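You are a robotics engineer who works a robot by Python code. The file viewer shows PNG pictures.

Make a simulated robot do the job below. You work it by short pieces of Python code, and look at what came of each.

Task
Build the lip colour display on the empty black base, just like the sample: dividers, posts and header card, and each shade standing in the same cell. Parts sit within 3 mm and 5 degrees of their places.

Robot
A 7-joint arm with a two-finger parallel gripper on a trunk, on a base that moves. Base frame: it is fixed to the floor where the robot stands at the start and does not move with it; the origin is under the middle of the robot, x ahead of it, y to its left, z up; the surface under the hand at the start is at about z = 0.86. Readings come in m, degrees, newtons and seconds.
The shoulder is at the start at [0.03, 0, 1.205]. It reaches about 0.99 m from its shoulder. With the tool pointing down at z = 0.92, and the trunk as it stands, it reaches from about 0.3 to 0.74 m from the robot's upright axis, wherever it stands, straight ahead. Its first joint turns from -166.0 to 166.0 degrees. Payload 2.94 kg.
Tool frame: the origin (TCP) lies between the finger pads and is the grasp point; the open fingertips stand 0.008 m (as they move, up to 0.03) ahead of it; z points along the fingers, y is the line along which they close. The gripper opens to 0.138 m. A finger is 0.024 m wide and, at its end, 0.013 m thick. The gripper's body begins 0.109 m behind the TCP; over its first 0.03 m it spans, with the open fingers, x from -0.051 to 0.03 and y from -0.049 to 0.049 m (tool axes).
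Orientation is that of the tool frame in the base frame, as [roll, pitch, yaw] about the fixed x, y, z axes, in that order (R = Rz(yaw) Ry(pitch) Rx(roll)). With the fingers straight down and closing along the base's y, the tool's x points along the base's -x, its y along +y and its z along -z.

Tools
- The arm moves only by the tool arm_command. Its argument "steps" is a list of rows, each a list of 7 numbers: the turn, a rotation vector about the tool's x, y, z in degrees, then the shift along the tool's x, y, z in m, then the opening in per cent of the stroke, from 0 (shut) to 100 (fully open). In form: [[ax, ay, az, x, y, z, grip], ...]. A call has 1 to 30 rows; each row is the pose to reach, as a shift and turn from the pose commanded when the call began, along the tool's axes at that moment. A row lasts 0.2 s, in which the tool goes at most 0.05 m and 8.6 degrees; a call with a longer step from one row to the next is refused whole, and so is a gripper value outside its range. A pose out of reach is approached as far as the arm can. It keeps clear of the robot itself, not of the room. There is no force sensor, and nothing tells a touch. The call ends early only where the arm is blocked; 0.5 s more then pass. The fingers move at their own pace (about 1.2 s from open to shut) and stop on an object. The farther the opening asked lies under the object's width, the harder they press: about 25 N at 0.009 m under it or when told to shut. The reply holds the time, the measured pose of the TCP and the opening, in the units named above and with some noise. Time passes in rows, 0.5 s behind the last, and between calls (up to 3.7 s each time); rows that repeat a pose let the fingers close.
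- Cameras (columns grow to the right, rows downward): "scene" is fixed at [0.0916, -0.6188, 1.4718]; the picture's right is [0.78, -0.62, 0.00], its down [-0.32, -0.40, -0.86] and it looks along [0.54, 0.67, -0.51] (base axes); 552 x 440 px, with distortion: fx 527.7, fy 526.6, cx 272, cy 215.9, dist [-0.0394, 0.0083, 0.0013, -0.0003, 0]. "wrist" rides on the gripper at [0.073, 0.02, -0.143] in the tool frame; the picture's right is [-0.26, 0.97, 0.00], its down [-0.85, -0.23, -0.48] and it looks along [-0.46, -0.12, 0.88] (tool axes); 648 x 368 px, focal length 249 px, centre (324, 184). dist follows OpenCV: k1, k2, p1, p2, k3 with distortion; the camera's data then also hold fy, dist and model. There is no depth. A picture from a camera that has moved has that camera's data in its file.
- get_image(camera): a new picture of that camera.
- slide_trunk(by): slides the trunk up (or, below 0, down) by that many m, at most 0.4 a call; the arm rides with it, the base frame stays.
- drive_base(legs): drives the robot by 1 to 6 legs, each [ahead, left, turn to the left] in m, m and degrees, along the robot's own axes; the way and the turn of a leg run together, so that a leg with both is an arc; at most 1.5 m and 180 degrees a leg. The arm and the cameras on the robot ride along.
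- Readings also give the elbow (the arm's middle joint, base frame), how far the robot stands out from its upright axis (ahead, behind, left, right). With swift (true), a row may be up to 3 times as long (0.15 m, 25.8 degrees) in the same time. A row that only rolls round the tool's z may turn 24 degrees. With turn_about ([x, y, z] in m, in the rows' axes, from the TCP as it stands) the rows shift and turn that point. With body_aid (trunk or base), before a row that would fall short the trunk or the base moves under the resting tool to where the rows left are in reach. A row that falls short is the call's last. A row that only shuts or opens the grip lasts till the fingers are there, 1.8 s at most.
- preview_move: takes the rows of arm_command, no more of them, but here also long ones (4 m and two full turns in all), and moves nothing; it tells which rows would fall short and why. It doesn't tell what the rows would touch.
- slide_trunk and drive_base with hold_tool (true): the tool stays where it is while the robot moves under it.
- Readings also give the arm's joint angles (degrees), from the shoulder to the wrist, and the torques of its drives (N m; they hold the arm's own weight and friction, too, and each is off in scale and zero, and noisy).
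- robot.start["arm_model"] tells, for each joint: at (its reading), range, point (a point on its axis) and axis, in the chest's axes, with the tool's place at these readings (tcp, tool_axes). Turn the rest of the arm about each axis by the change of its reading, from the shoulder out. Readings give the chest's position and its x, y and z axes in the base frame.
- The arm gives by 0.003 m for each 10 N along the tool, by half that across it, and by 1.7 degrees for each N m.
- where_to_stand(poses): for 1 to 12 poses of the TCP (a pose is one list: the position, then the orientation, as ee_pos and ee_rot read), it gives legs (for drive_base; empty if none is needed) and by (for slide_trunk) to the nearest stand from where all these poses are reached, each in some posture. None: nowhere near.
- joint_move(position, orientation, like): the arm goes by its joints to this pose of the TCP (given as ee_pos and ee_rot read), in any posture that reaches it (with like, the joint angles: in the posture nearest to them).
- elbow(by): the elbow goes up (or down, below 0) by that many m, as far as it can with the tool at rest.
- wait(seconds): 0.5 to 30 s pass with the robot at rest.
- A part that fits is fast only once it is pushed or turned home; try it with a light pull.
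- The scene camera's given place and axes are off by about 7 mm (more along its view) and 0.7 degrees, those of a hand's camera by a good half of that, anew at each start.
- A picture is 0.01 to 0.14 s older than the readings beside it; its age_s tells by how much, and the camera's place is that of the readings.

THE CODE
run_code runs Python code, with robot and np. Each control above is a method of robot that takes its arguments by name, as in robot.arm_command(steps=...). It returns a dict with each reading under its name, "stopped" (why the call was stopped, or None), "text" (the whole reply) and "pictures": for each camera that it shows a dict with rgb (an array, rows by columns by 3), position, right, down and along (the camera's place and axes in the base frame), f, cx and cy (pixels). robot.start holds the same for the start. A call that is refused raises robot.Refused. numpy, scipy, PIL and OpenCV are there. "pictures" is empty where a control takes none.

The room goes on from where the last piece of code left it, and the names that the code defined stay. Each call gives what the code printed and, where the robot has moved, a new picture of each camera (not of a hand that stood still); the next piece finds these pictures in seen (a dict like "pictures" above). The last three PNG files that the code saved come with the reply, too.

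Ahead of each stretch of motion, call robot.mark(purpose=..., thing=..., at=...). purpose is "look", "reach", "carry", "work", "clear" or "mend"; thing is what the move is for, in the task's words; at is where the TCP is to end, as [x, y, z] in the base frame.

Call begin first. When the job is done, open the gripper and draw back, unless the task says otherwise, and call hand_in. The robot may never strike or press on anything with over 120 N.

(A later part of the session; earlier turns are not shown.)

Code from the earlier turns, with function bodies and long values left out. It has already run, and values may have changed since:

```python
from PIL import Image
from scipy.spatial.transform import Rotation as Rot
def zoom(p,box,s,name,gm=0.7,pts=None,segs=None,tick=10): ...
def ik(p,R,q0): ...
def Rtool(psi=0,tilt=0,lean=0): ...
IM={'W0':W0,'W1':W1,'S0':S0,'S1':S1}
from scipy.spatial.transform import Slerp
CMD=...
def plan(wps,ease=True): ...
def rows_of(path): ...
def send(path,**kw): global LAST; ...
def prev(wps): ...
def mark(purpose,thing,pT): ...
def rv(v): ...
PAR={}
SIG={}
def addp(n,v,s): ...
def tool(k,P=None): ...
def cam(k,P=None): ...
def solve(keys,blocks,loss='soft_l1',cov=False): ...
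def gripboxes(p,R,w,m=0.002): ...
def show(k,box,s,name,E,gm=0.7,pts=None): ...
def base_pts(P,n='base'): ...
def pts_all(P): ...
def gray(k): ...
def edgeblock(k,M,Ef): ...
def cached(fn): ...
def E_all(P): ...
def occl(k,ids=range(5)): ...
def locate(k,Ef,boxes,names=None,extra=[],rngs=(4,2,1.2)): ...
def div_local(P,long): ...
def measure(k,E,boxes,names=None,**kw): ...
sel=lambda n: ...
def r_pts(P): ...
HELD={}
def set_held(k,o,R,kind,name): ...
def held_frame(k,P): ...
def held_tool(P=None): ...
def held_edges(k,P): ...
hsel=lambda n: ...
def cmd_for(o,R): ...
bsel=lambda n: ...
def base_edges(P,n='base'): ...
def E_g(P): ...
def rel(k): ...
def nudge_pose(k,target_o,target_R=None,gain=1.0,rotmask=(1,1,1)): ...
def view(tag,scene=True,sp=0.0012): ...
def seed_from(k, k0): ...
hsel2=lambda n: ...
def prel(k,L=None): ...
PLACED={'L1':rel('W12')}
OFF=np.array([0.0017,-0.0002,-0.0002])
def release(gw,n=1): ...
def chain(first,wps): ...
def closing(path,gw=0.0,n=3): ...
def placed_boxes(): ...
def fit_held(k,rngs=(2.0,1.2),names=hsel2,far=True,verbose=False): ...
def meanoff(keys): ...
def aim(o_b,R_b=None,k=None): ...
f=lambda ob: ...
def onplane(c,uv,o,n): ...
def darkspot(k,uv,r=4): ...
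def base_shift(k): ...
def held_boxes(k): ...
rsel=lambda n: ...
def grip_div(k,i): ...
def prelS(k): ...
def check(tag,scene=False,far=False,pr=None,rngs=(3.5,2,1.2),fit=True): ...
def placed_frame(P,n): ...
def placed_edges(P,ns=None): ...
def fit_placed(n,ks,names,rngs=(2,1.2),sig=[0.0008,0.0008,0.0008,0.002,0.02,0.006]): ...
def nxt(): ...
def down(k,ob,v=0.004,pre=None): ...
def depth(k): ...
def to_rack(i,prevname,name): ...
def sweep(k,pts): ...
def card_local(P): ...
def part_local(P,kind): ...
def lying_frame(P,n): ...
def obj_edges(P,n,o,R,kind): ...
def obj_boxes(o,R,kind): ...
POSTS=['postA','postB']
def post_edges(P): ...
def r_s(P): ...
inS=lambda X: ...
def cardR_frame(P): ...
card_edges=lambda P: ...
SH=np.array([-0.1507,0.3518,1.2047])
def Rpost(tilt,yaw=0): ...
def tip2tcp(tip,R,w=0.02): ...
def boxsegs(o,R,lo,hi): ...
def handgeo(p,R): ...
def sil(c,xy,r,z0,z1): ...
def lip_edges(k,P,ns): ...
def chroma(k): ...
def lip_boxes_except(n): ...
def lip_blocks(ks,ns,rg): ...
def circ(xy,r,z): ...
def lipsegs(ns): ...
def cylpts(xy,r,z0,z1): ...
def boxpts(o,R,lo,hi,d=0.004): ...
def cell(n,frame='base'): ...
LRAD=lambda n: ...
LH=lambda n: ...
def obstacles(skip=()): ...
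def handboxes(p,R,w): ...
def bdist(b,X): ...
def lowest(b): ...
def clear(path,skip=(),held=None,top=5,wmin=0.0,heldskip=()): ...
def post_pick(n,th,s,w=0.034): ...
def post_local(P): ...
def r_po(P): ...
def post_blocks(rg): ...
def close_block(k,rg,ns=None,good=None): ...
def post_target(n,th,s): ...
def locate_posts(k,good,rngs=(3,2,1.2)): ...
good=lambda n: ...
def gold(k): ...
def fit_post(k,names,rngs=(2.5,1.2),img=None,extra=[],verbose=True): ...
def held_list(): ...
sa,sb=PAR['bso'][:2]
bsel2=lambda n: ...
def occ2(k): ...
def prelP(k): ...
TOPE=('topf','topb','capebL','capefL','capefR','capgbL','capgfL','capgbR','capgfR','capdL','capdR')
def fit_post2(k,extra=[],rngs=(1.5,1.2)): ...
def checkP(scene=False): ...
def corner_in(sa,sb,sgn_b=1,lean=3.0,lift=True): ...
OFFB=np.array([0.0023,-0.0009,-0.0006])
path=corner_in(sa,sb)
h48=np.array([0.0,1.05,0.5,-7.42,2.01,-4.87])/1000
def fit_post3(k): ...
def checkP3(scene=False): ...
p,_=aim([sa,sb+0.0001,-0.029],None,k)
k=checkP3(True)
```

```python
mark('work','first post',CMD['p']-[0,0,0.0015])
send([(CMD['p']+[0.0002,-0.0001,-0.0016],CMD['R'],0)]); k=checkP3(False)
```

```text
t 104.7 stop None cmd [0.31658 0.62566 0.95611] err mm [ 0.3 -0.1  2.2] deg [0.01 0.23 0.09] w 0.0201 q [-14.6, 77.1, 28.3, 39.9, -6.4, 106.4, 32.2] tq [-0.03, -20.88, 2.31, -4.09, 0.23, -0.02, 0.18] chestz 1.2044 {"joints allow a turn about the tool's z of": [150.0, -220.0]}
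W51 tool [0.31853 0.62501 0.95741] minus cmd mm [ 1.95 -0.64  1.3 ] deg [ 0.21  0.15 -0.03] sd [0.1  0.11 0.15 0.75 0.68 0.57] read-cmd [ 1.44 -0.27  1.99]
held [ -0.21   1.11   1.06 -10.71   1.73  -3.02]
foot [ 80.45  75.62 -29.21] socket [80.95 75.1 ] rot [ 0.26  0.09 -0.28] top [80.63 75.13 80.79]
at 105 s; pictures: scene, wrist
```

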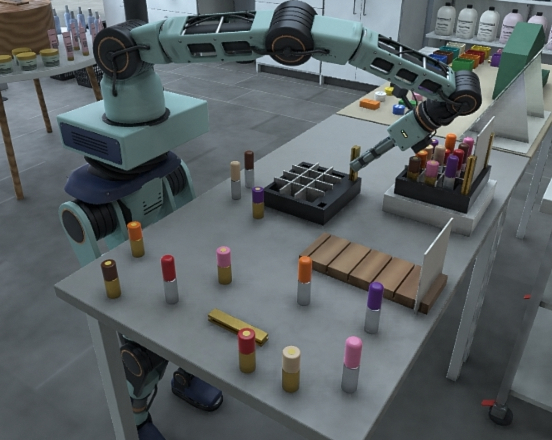

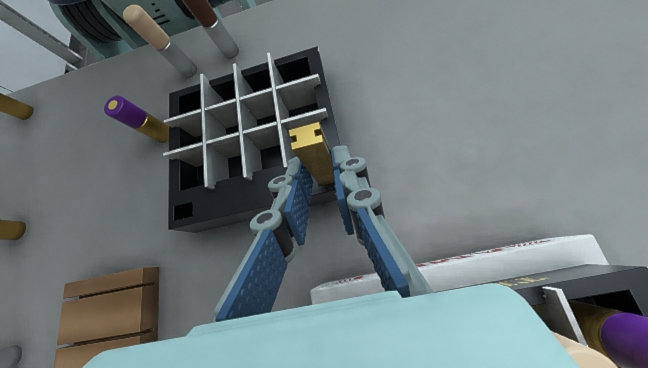

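```python
PLACED['P1']=rel(k); HELD.clear()
p0=CMD['p'].copy(); R0=CMD['R'].copy()
OFFP=np.array([-0.0001,0.0001,-0.0006])
pA,RA=post_target('postA',39,0.058); pA=pA-OFFP
sl=Slerp([0,1],Rot.from_matrix([R0,RA]))
first=chain([(p0+[0,0,0.001],R0,0.036),(p0+[0,0,0.001],R0,0.036)],[dict(p=p0+[0,0,0.02],v=0.02,r=0),dict(p=p0+[0,0,0.075],R=rv([0,-np.radians(10),0])@R0,v=0.03)])
old=dict(CMD); CMD['p'],CMD['R'],CMD['g']=first[-1]
wps=[dict(p=[0.32,0.56,1.05],R=Rtool(0,-25),r=0.04),dict(p=pA+[0,0,0.12],R=RA,g=0.034,r=0.035),dict(p=pA+[0,0,0.015],v=0.03)]
path=plan(wps); CMD.update(old)
s1=clear(first[1:],top=3); s2=clear(path,skip=['postA']); 
print(robot.preview_move(steps=[[float(x) for x in r_] for r_ in rows_of(first+path)][:30])['text'],len(first+path))
```

```text
clearance mm: [('P1', np.float64(7.5), 'tip-', 1.5), ('sample', np.float64(13.0), 'plug', 0.0), ('base', np.float64(27.2), 'tip+', 0.0)]
clearance mm: [('table', np.float64(15.6), 'tip-', 16.0), ('redS', np.float64(26.4), 'body', 16.0), ('P1', np.float64(27.8), 'tip+', 0.0), ('redG', np.float64(46.9), 'tip-', 15.0), ('pinkG', np.float64(49.8), 'link0+', 16.0)]
every row is in reach 23
at 105 s; pictures: scene, wrist
```

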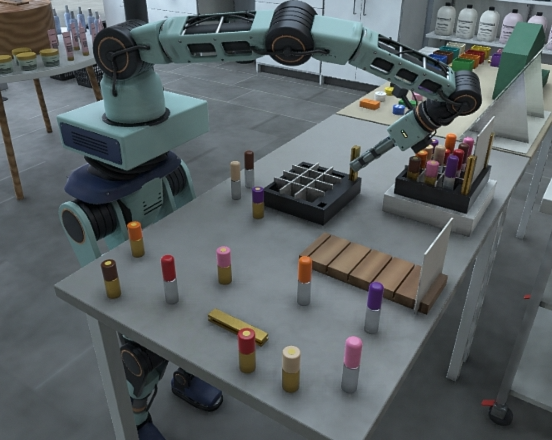

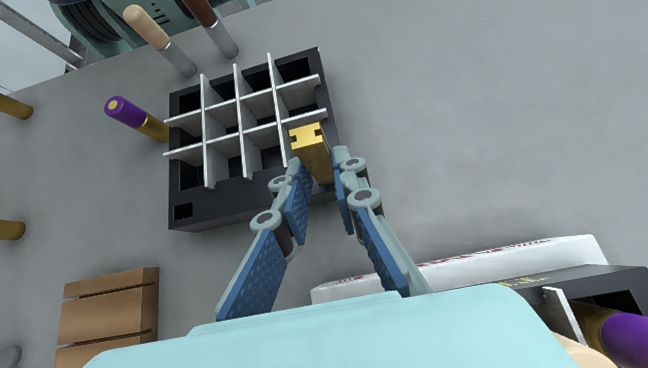

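```python
first[0]=(p0,R0,0.036); first[1]=(p0,R0,0.036)
mark('clear','first post',first[-1][0]); send(first)
kq=view(nxt())
mark('reach','second post',pA); send(path)
k=view(nxt()); PAR['v'+k][:3]=CMD['p']+OFFP-IM[k]['t0'][0]; SIG['v'+k][0][:]=PAR['v'+k]
good=lambda n:n in('postA:lbR','postA:botb','postA:topf') or 'A:cape' in n
locate_posts(k,good)
show(k,(200,50,420,220),6,'a.png',post_edges(PAR),gm=0.8); zoom(IM[kq],(150,20,450,260),4,'b.png',0.7);
```

```text
t 107.2 stop None cmd [0.31658 0.62566 1.03111] err mm [-0.8  0.7  0.4] deg [ 0.07 -0.07  0.13] w 0.0365 q [-11.1, 60.6, 30.7, 57.4, -8.0, 96.9, 35.6] tq [-0.04, -21.48, 3.49, -4.46, 0.59, 0.88, 0.21] chestz 1.2037 {"joints allow a turn about the tool's z of": [150.0, -230.0]}
t 111.1 stop None cmd [0.3281  0.09679 0.90654] err mm [-0.2 -0.5 -0.8] deg [ 0.16 -0.1  -0.02] w 0.0343 q [75.1, 49.5, 36.4, 125.4, -19.5, -13.7, -35.3] tq [-0.02, -15.03, 4.24, -0.93, -0.09, -1.02, 0.24] chestz 1.2055 {"joints allow a turn about the tool's z of": [330.0, -260.0]}
{'postA:botb': (0.07, 6), 'postA:capebL': (-0.64, 3), 'postA:capebR': (0.26, 3), 'postA:capefL': (0.04, 3), 'postA:capefR': (-0.15, 3), 'postA:lbR': (-0.06, 28), 'postA:topf': (-0.05, 10)}
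tool-cmd [-2.32686 -1.21184 -0.94688] [ 0.15398 -0.12369 -0.11148] {'vW53': array([0.00025, 0.00008, 0.00022, 0.00099, 0.00094, 0.00082])}
at 111 s; pictures: scene, wrist, a.png, b.png
```

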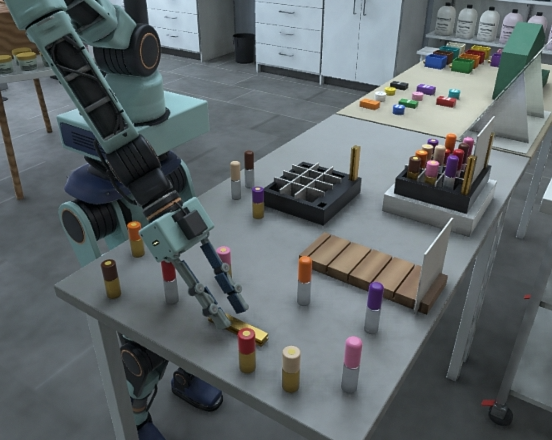

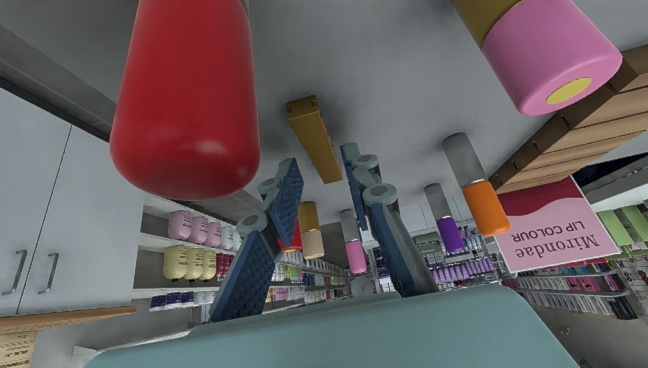

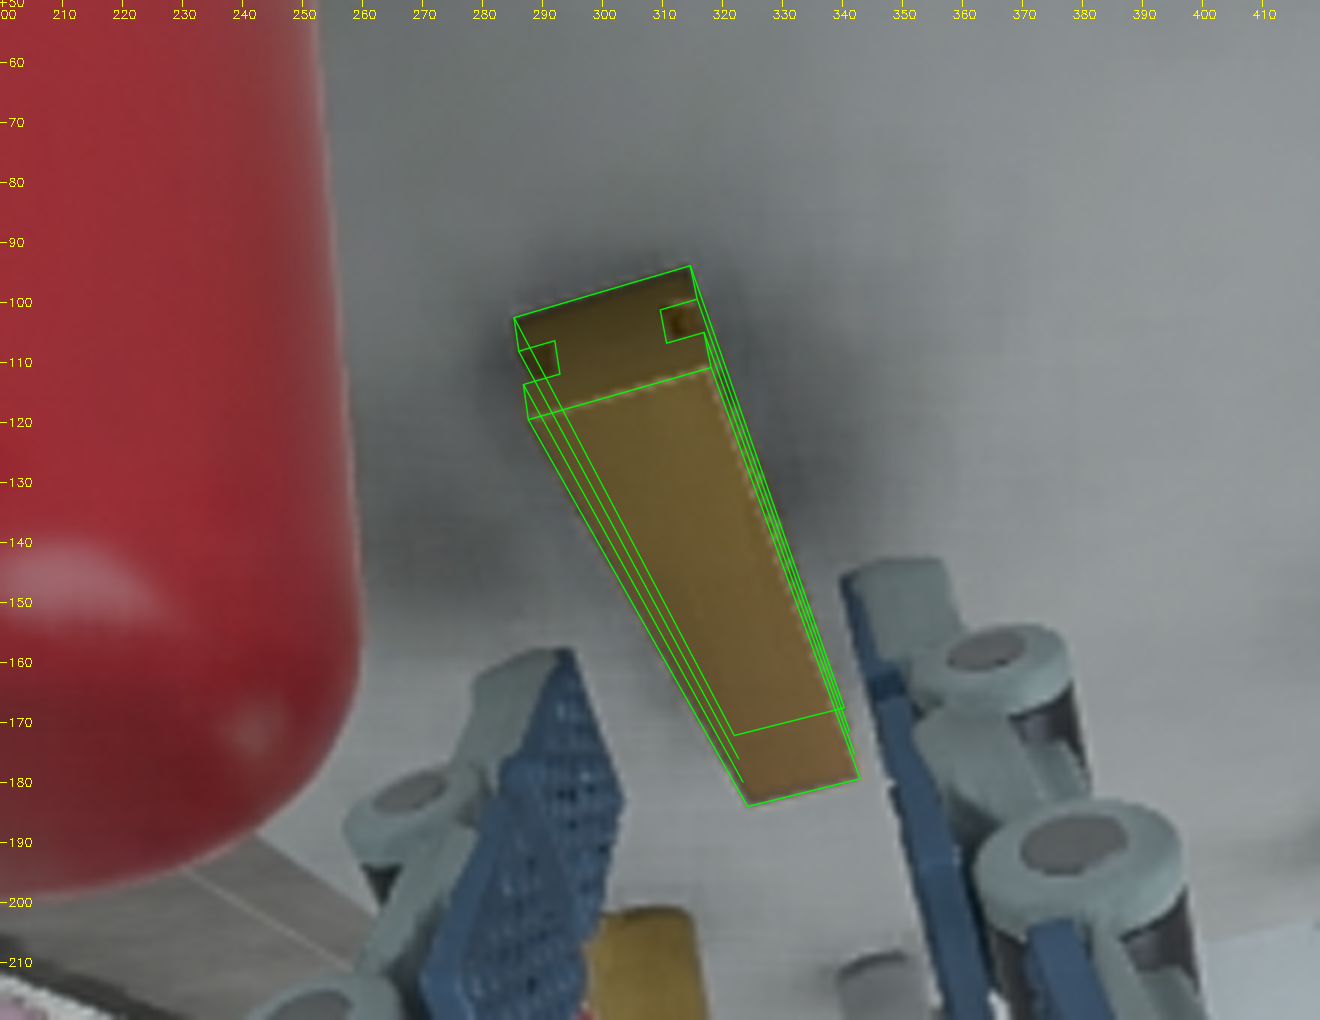

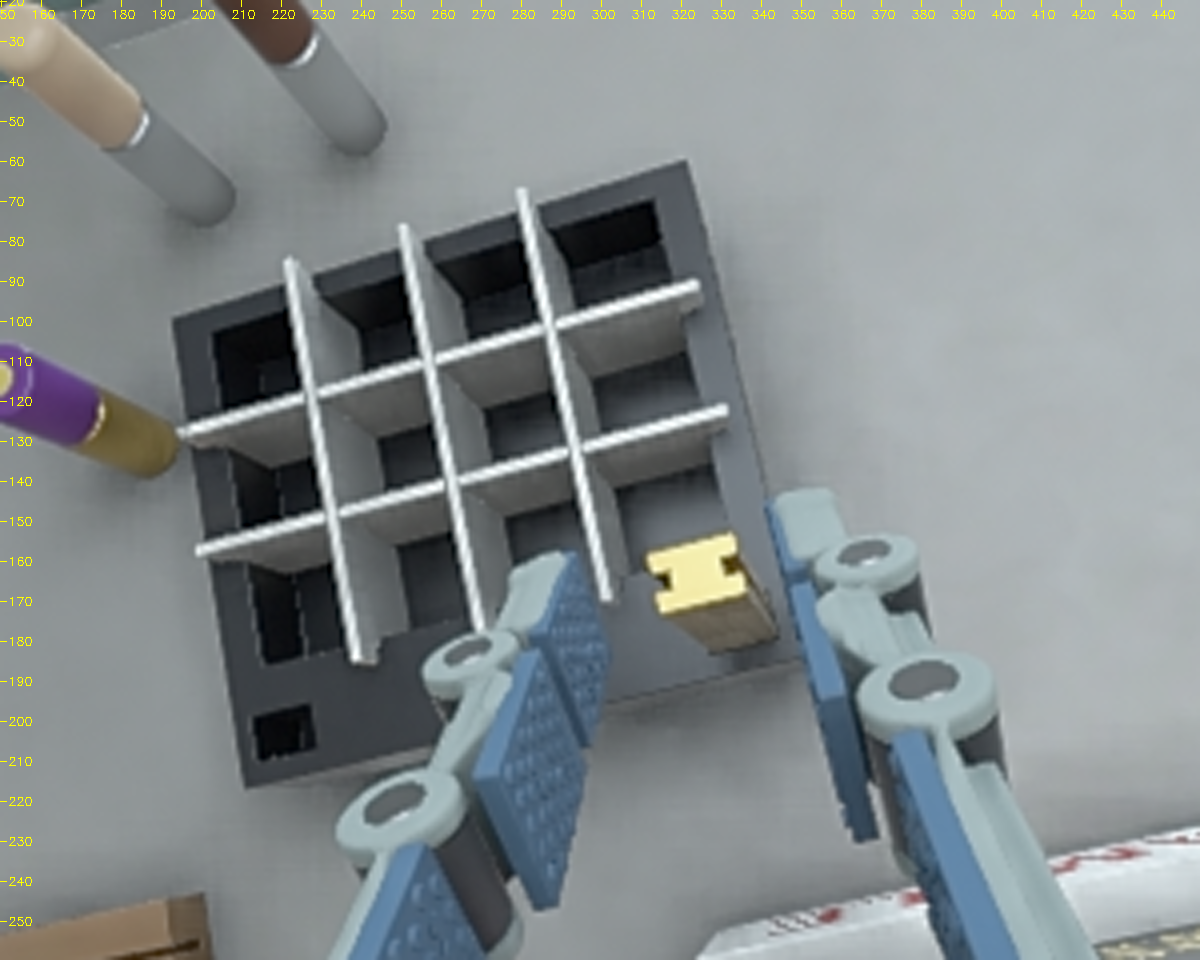

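```python
pt,Rt=post_target('postA',39,0.058); d=pt-tool(k)[0]; d[0]-=0.001; d[2]-=0.0006; print(d*1000)
clear([(CMD['p']+d+OFFP-OFF,CMD['R'],0.034)],skip=['postA'],top=3)
k0=k
path=plan([dict(p=CMD['p']+d,v=0.007)]); send(path)
k=view(nxt(),scene=False); seed_from(k,k0); locate_posts(k,good); print('left to go',(pt-tool(k)[0])*1000)
if abs((pt-tool(k)[0])[2])<0.0013:
    set_held(k,*lying_frame(PAR,'postA'),'post','postA'); POSTS.remove('postA'); k0=k
    send(closing([(CMD['p'].copy(),CMD['R'],0.026)]))
    k=view(nxt()); seed_from(k,k0); SIG['held'][1][:]=[0.0007,0.001,0.0007,0.02,0.008,0.02]
    M=fit_post(k,('lbR','botb','topf','capebR','capefL','capefR'))
    show(k,(260,85,380,220),8,'a.png',held_edges(k,PAR),gm=0.8)
```

```text
[  1.22686   1.31184 -15.25312]
clearance mm: [('table', np.float64(-0.0), 'tip-', 0.0), ('redS', np.float64(15.9), 'body', 0.0), ('pinkG', np.float64(41.7), 'body', 0.0)]
t 112.1 stop None cmd [0.32933 0.0981  0.89128] err mm [-0.6 -0.3 -0.3] deg [ 0.08  0.1  -0.18] w 0.0343 q [73.2, 51.5, 34.6, 124.7, -19.3, -15.5, -35.9] tq [-0.2, -15.26, 4.14, -1.19, -0.09, -1.05, 0.2] chestz 1.2054 {"joints allow a turn about the tool's z of": [330.0, -260.0]}
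{'postA:botb': (0.06, 4), 'postA:capebL': (-0.3, 4), 'postA:capebR': (0.17, 4), 'postA:capefL': (-0.01, 3), 'postA:capefR': (-0.17, 3), 'postA:lbR': (-0.08, 26), 'postA:topf': (-0.05, 11)}
tool-cmd [-1.44278  0.02193 -0.63608] [ 0.11187 -0.09803 -0.14096] {'vW54': array([0.00028, 0.00008, 0.00022, 0.00099, 0.00093, 0.00082])}
left to go [ 0.11592 -1.23377  0.2892 ]
t 113.5 stop None cmd [0.32933 0.0981  0.89128] err mm [-0.7 -0.5 -0.2] deg [ 0.16 -0.1  -0.12] w 0.0201 q [73.2, 51.5, 34.6, 124.7, -19.2, -15.5, -35.9] tq [0.19, -14.89, 4.55, -0.99, -0.2, -0.94, 0.2] chestz 1.2054 {"joints allow a turn about the tool's z of": [330.0, -260.0]}
held [ 0.21  1.11 -0.37 -0.59  0.86  4.77] sd [0.26 0.17 0.41 6.6  2.53 4.51] {'held:botb': (-0.05, 3), 'held:capebR': (0.08, 4), 'held:capefL': (0.08, 4), 'held:capefR': (-0.17, 3), 'held:lbR': (0.08, 26), 'held:topf': (0.0, 11)}
at 114 s; pictures: scene, wrist, a.png
```

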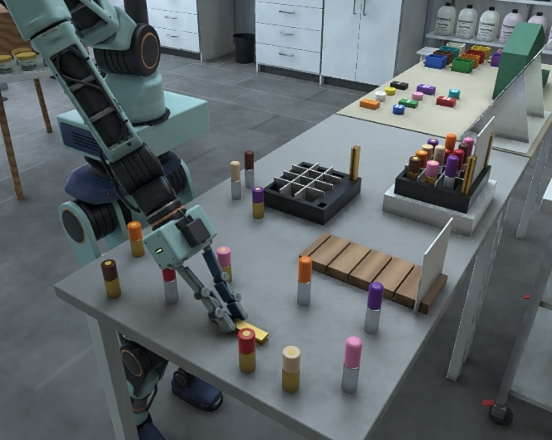

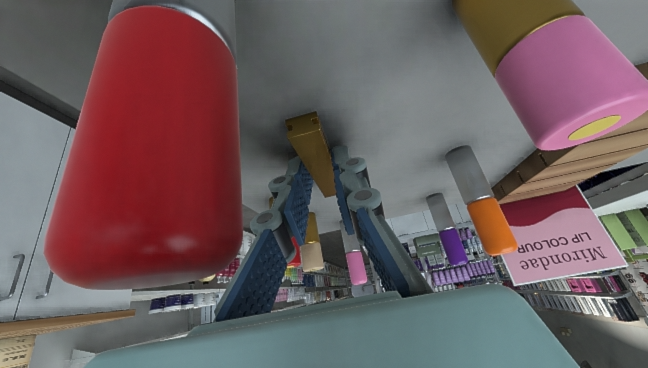

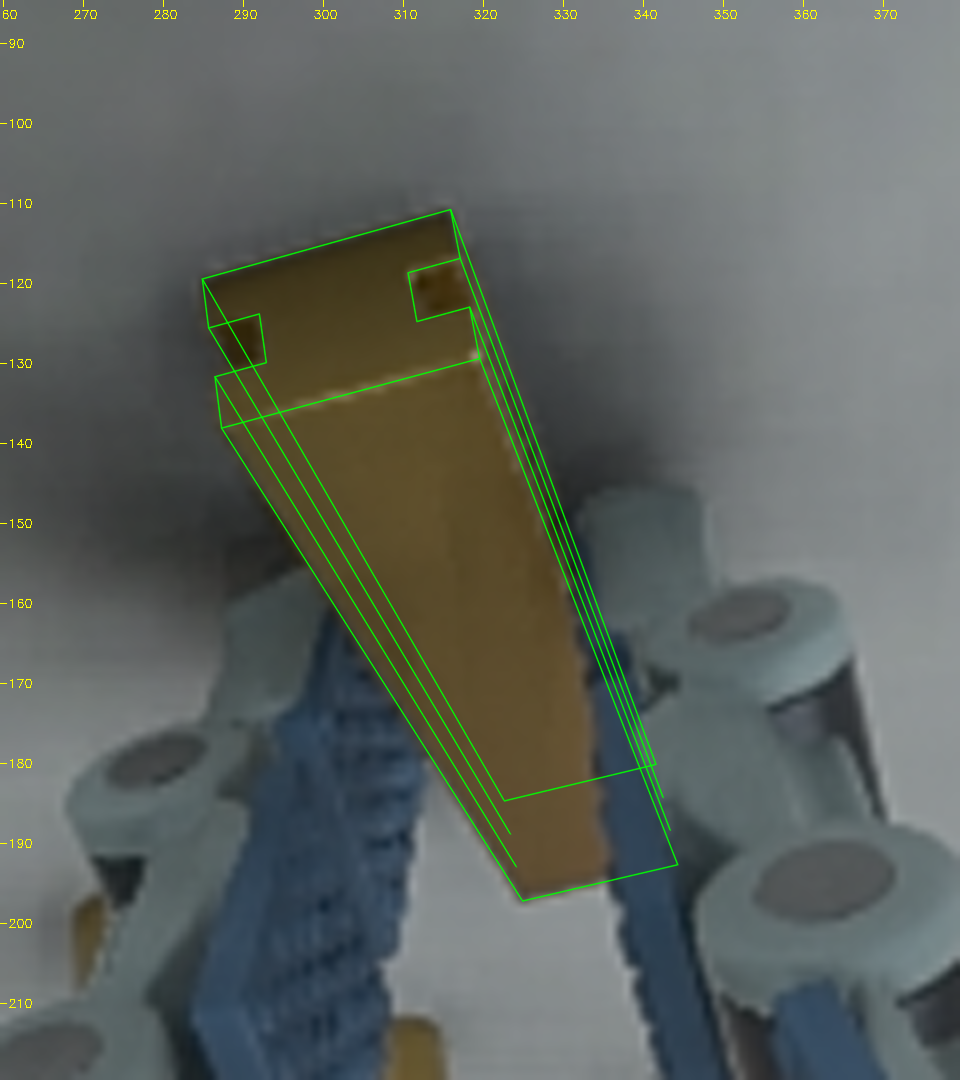

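```python
OFFB=np.array([0.0020,-0.0007,-0.0005])
T3=rv([np.radians(3),-np.radians(3),0])
pt,Rt=aim([sa+0.0011,-sb+0.0011,0.005],T3); p0=CMD['p'].copy(); R0=CMD['R'].copy(); print(pt)
sl=Slerp([0,1],Rot.from_matrix([R0,Rt]))
wps=[dict(p=p0+[0,0,0.03],v=0.02,r=0),dict(p=p0+[-0.003,0.0,0.15],v=0.045,r=0.04),dict(p=[0.318,0.40,1.03],R=sl(0.9).as_matrix(),r=0.05),dict(p=pt+[0,0,0.024],R=Rt,r=0.012),dict(p=pt,v=0.01)]
path=plan(wps); s=clear(path[1:],held=held_list(),wmin=0.02,top=6); prev(wps)
print(ik(aim([sa,-sb,0.0],np.eye(3))[0]-SH,aim([sa,-sb,0.0],np.eye(3))[1],np.array([-10,70,0,50,10,105,10.])))
if s[1][1][0]>0.012:
    mark('carry','second post',pt-[0,0,0.034]); send(path)
    k=checkP(True)
    E=base_edges(PAR); E.update(held_edges(k,PAR))
    show(k,(230,30,480,250),5,'a.png',E,gm=0.7); show(k,(280,100,360,215),10,'b.png',{},gm=0.6);
```

```text
[0.31484 0.47222 0.98329]
clearance mm: [('base', np.float64(4.5), 'held0', 17.0), ('S3', np.float64(23.2), 'held0', 16.0), ('orangeS', np.float64(24.9), 'held0', 6.5), ('table', np.float64(29.7), 'tip-', 0.0), ('redG', np.float64(35.5), 'held1', 0.0), ('redS', np.float64(36.3), 'camera', 0.0)]
19 rows: every row is in reach
(array([-10.85882,  68.13834,  -0.05934,  54.11696,   8.64717, 107.88049,   9.32634]), np.float64(1.6409910476517854e-05))
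t 117.7 stop None cmd [0.31484 0.47222 0.98329] err mm [ 0.6  0.1 -0.5] deg [ 0.13 -0.11 -0.03] w 0.0201 q [5.2, 67.6, 31.8, 60.5, -12.4, 103.1, 21.5] tq [0.13, -21.48, 3.63, -3.2, 0.53, 1.29, 0.16] chestz 1.2059 {"joints allow a turn about the tool's z of": [180.0, -210.0]}
W56 tool [0.31701 0.47218 0.98244] minus cmd mm [ 2.18 -0.04 -0.84] deg [ 0.13 -0.06  0.05] sd [0.1  0.14 0.17 0.83 0.75 0.58] read-cmd [ 0.45 -0.09 -0.33]
held [-0.09  1.54  0.13 -4.54 -1.46  0.79] sd [0.2  0.2  0.35 3.96 1.92 2.61] {'held:botb': (-0.07, 3), 'held:capdL': (0.19, 3), 'held:capdR': (-0.1, 3), 'held:capebL': (0.01, 4), 'held:capefL': (-0.09, 3), 'held:capgbL': (-0.06, 4), 'held:capgbR': (0.2, 4), 'held:capgfL': (0.22, 4), 'held:capgfR': (-0.07, 4), 'held:lbR': (0.01, 23), 'held:topb': (-0.01, 11), 'held:topf': (-0.02, 11)}
foot [ 82.19 -72.71   4.09] socket [80.95 75.1 ] rot [ 3.44 -3.23 -0.02] top [ 76.   -79.32 113.72]
at 118 s; pictures: scene, wrist, a.png, b.png
```

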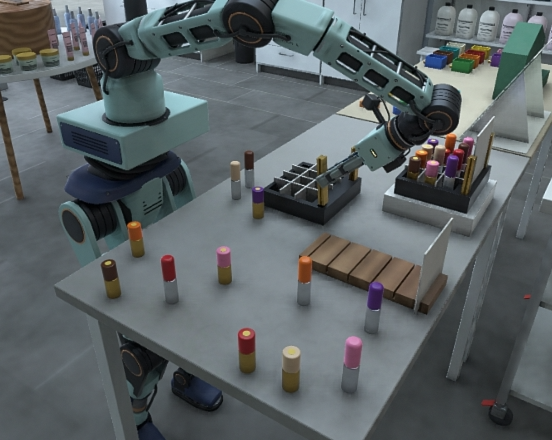

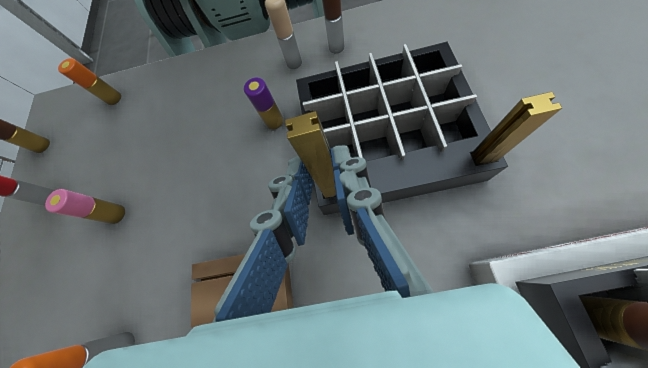

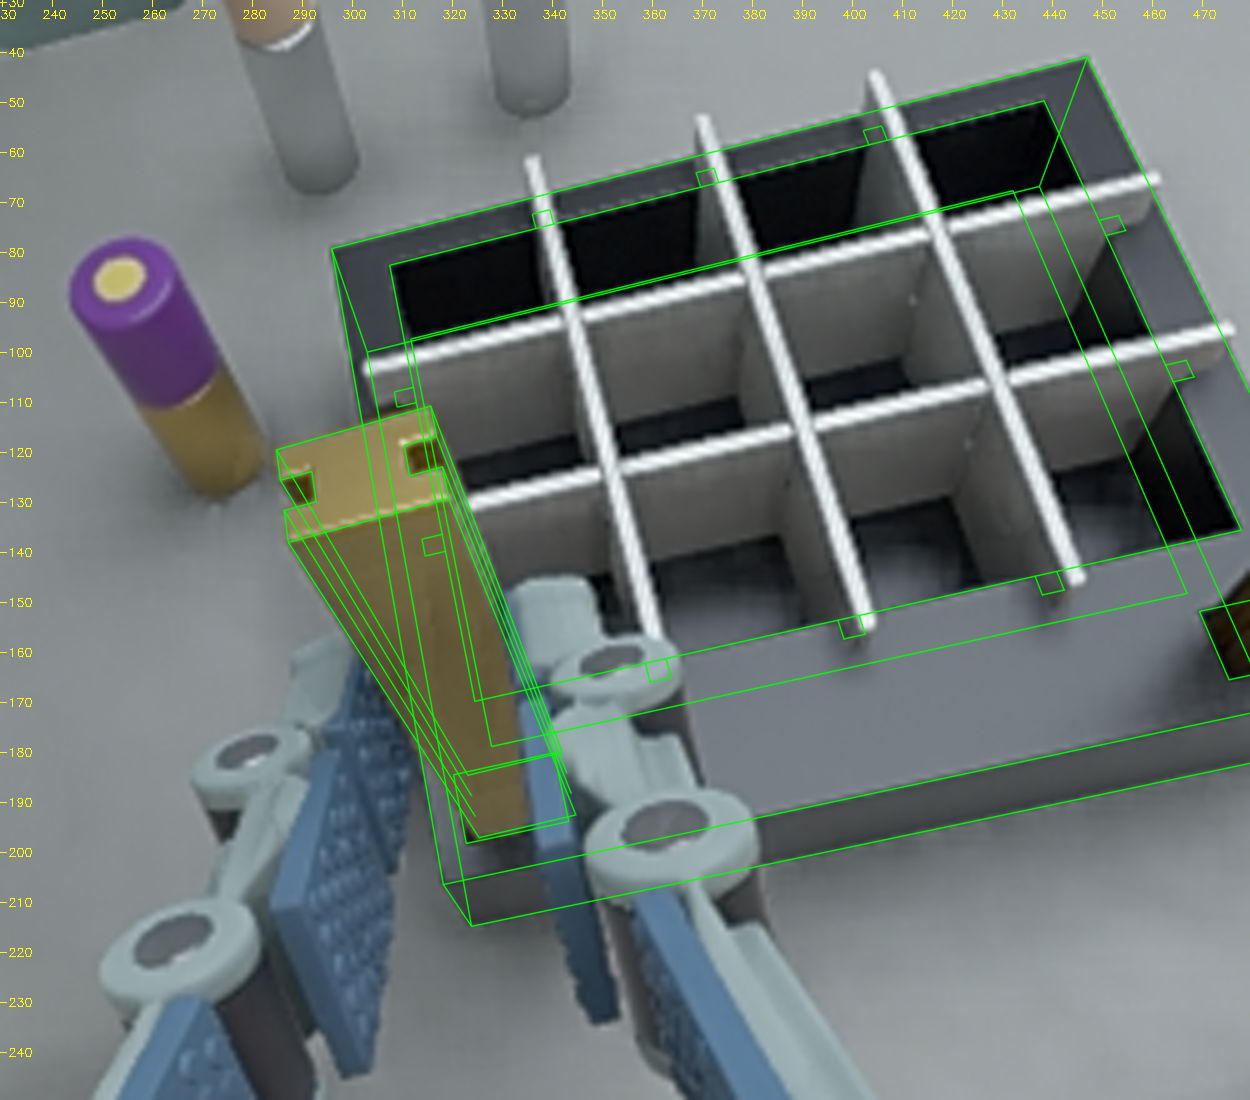

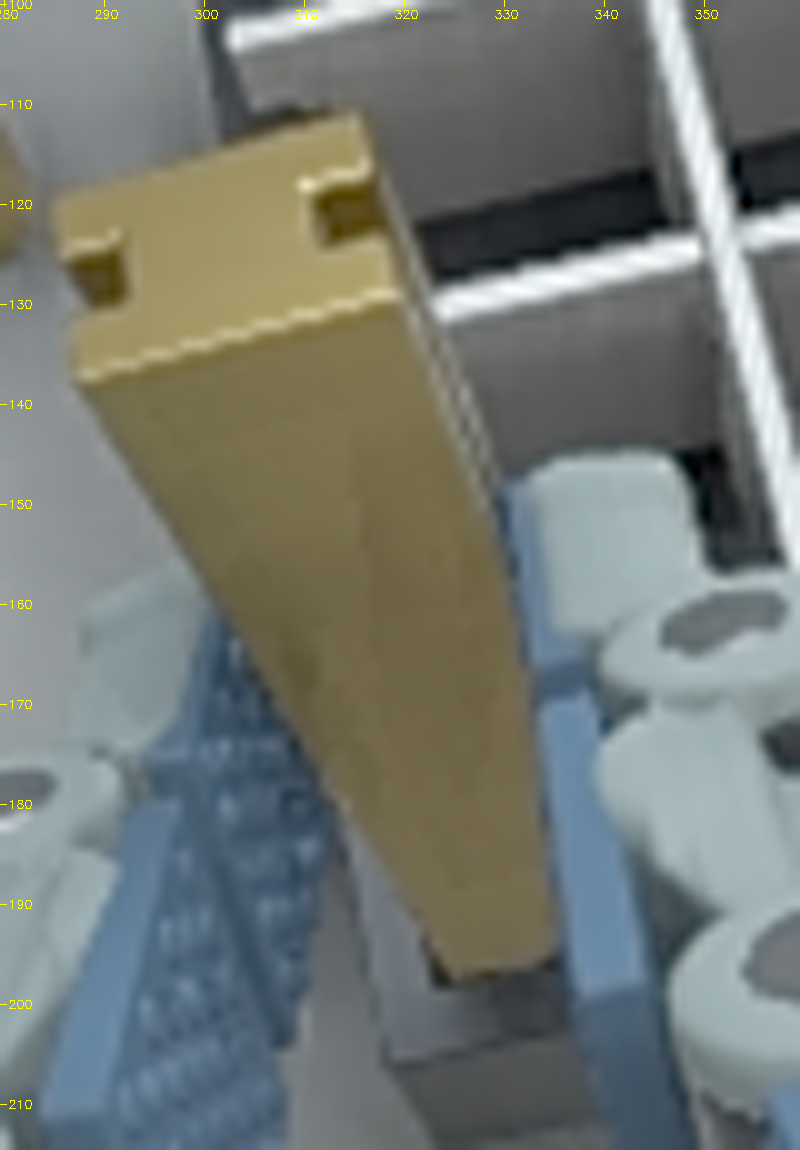

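```python
OFFB=np.array([0.0021,-0.0004,-0.0006])
path=corner_in(sa,-sb,lift=False); print(robot.preview_move(steps=[[float(x) for x in r_] for r_ in rows_of(path)])['text'])
send(path); k=checkP3(False)
if depth(k)<-0.0027:
    down(k,[sa,-sb-0.0001,-0.0305],v=0.005); k=checkP3(True)
show(k,(230,30,600,250),3.6,'a.png',{},gm=0.7);
```

```text
every row is in reach
t 119.3 stop None cmd [0.31804 0.47488 0.97376] err mm [-0.3 -0.6 -0.5] deg [ 0.09 -0.05 -0.17] w 0.0201 q [2.2, 71.9, 30.1, 54.0, -12.8, 108.2, 23.2] tq [0.12, -21.66, 3.06, -3.82, 0.34, 1.63, 0.27] chestz 1.2059 {"joints allow a turn about the tool's z of": [170.0, -210.0]}
W57 tool [0.3196  0.4747  0.97324] minus cmd mm [ 1.56 -0.18 -0.52] deg [ 0.15  0.03 -0.02] sd [0.1  0.13 0.16 0.81 0.7  0.56] read-cmd [ 0.8  -1.42 -0.37]
held [-0.16  1.68  0.35 -6.64 -1.83  0.29]
foot [ 80.3  -74.53  -4.12] socket [80.95 75.1 ] rot [ 0.24 -0.03 -0.14] top [ 80.24 -74.98 105.88]
t 121.0 stop None cmd [0.31815 0.47443 0.94745] err mm [ 0.2 -2.   1.8] deg [ 0.15  0.05 -0.15] w 0.0201 q [1.6, 74.5, 29.4, 52.6, -13.2, 106.9, 22.5] tq [-0.34, -19.01, 2.24, -3.24, 0.1, 0.26, 0.17] chestz 1.206 {"joints allow a turn about the tool's z of": [170.0, -210.0]}
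W58 tool [0.31953 0.47448 0.94861] minus cmd mm [1.38 0.06 1.16] deg [ 0.06  0.07 -0.07] sd [0.08 0.12 0.14 0.76 0.65 0.55] read-cmd [ 1.19 -1.44  1.7 ]
held [-0.03  1.78  0.5  -8.05 -0.03 -0.51]
foot [ 79.97 -74.73 -28.71] socket [80.95 75.1 ] rot [ 0.24  0.11 -0.23] top [ 80.19 -75.19  81.29]
at 121 s; pictures: scene, wrist, a.png
```

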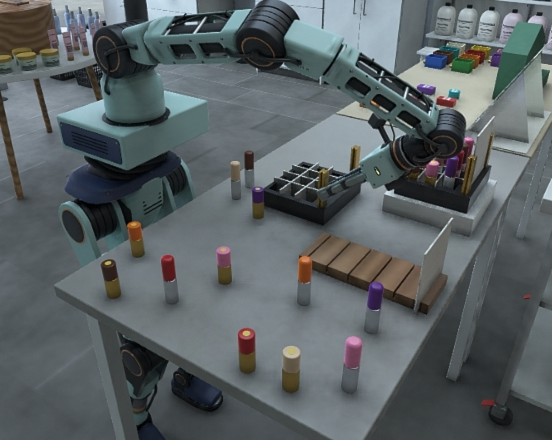

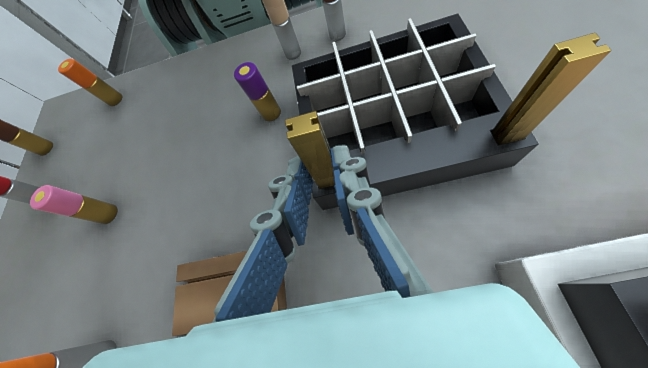

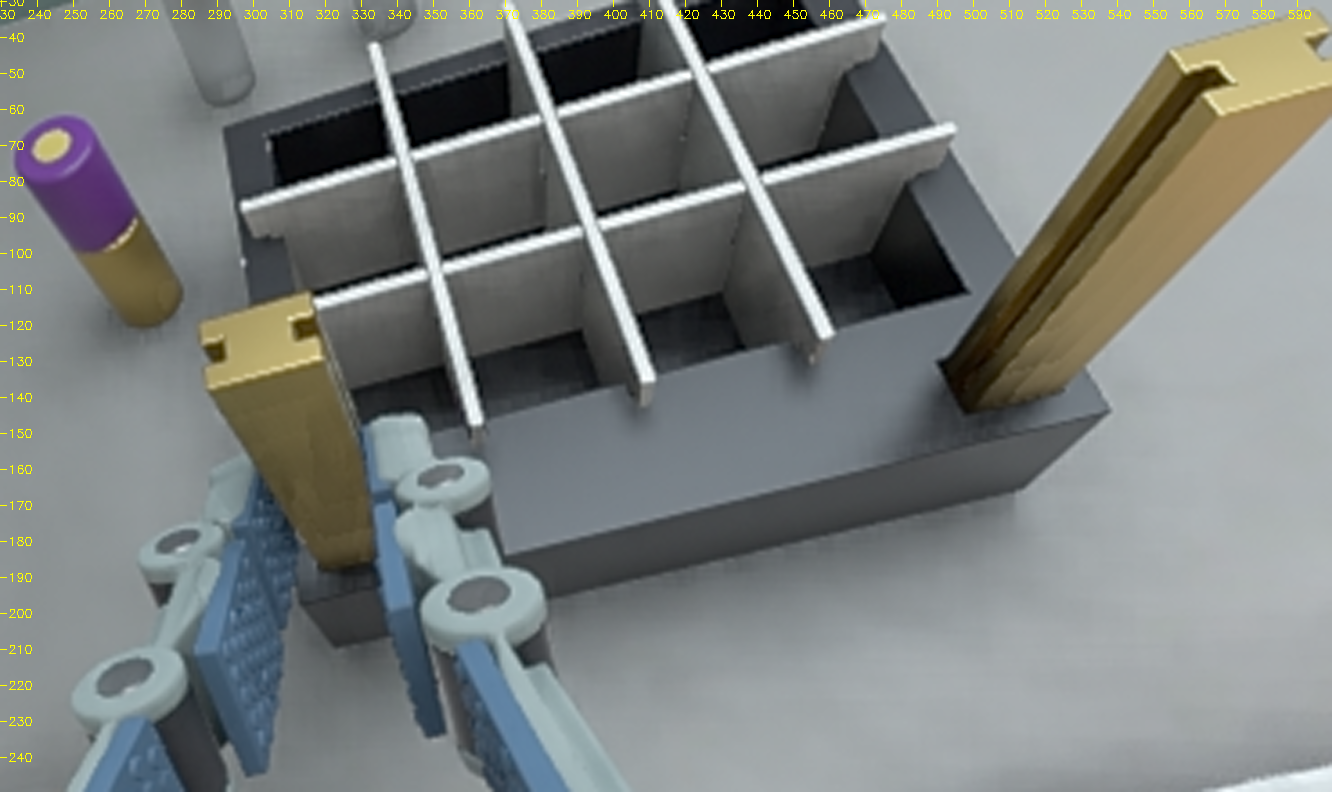

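```python
import inspect
PLACED['P2']=rel(k); HELD_P2=dict(HELD); HELD.clear()
p0,R0=CMD['p'].copy(),CMD['R'].copy()
path=chain([(p0,R0,0.036)]*2,[dict(p=p0+[0,0,0.02],v=0.02,r=0),dict(p=p0+[0,0,0.075],R=rv([0,-np.radians(10),0])@R0,v=0.03)])
s=clear(path[1:],skip=())
print(len(path))
```

```text
clearance mm: [('P2', np.float64(7.7), 'tip+', 0.0), ('base', np.float64(18.9), 'tip+', 0.0), ('S3', np.float64(24.0), 'tip+', 0.0), ('S2', np.float64(47.3), 'tip+', 0.0), ('table', np.float64(59.0), 'tip+', 0.0)]
6
at 121 s; pictures: none, as the robot has not moved
```

```python
mark('clear','right post',path[-1][0]); send(path)
k=view(nxt()); seed_from(k,'W58'); locate(k,base_edges,occ2,bsel2)
print(k)
for n in('P1','P2'): print(n,np.round(PLACED[n][0]*1000,2),np.round((PLACED[n][0]+PLACED[n][1]@[0,0,0.11])*1000,2))
E=placed_edges(PAR,['P1','P2']); print(list(E.keys()))
show(k,(150,0,560,368),3,'a.png',E); zoom(cam(k),(150,0,560,368),3,'b.png')
```

```text
t 123.1 stop None cmd [0.31815 0.47443 1.02245] err mm [-0.4  0.5 -0.5] deg [-0.13 -0.15 -0.06] w 0.0366 q [5.6, 58.9, 32.6, 67.2, -13.4, 99.3, 25.4] tq [-0.09, -19.61, 3.48, -4.11, 0.53, 1.21, 0.2] chestz 1.2042 {"joints allow a turn about the tool's z of": [190.0, -220.0]}
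W59 tool [0.31922 0.47455 1.02129] minus cmd mm [ 1.07  0.12 -1.16] deg [-0.14 -0.08 -0.02] sd [0.14 0.16 0.19 0.87 0.82 0.57] read-cmd [ 1.1  -0.57  0.1 ]
W59
P1 [ 80.45  75.62 -29.21] [80.63 75.13 80.79]
P2 [ 79.97 -74.73 -28.71] [ 80.19 -75.19  81.29]
Traceback (most recent call last):
  File "code80", line 5, in <module>
    E=placed_edges(PAR,['P1','P2']); print(list(E.keys()))
  File "code44", line 7, in placed_edges
    o,R=placed_frame(P,n)
        ~~~~~~~~~~~~^^^^^
  File "code44", line 3, in placed_frame
    o,R=PLACED[n]; d=P['pl'+n]; bo,bR=base_frame(P); return bo+bR@(o+d[:3]),bR@rv(d[3:])@R
                     ~^^^^^^^^
KeyError: 'plP1'
at 123 s; pictures: scene, wrist
```

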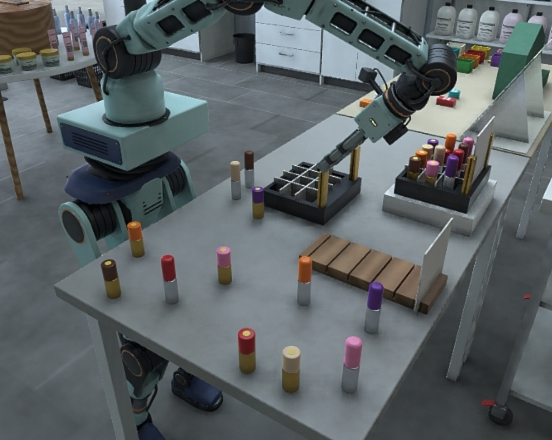

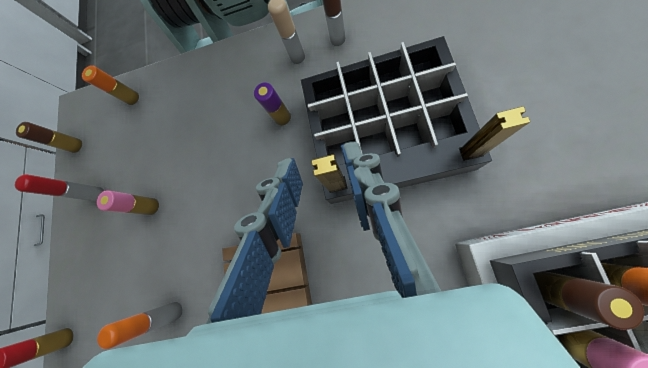

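```python
for n in('P1','P2'): addp('pl'+n,np.zeros(6),[0.0008,0.0008,0.0008,0.002,0.02,0.006])
E=placed_edges(PAR,['P1','P2']); print(list(E.keys()))
print(PAR['pdim'] if 'pdim' in PAR else [x for x in PAR if not x.startswith('v')])
a=show(k,(300,140,360,210),12,None,E); b=zoom(cam(k),(300,140,360,210),12,None)
Image.fromarray(np.hstack([a,b])).save('a.png')
a=show(k,(450,95,540,170),10,None,E); b=zoom(cam(k),(450,95,540,170),10,None)
Image.fromarray(np.hstack([a,b])).save('b.png')
```

```text
['P1:lfR', 'P1:gfR', 'P1:capefR', 'P1:capgfR', 'P1:lfL', 'P1:gfL', 'P1:capefL', 'P1:capgfL', 'P1:botf', 'P1:topf', 'P1:lbR', 'P1:gbR', 'P1:capebR', 'P1:capgbR', 'P1:lbL', 'P1:gbL', 'P1:capebL', 'P1:capgbL', 'P1:botb', 'P1:topb', 'P1:capdR', 'P1:capdL', 'P2:lfR', 'P2:gfR', 'P2:capefR', 'P2:capgfR', 'P2:lfL', 'P2:gfL', 'P2:capefL', 'P2:capgfL', 'P2:botf', 'P2:topf', 'P2:lbR', 'P2:gbR', 'P2:capebR', 'P2:capgbR', 'P2:lbL', 'P2:gbL', 'P2:capebL', 'P2:capgbL', 'P2:botb', 'P2:topb', 'P2:capdR', 'P2:capdL']
[0.00683 0.0098  0.10965 0.00223 0.00401]
at 123 s; pictures: a.png, b.png
```

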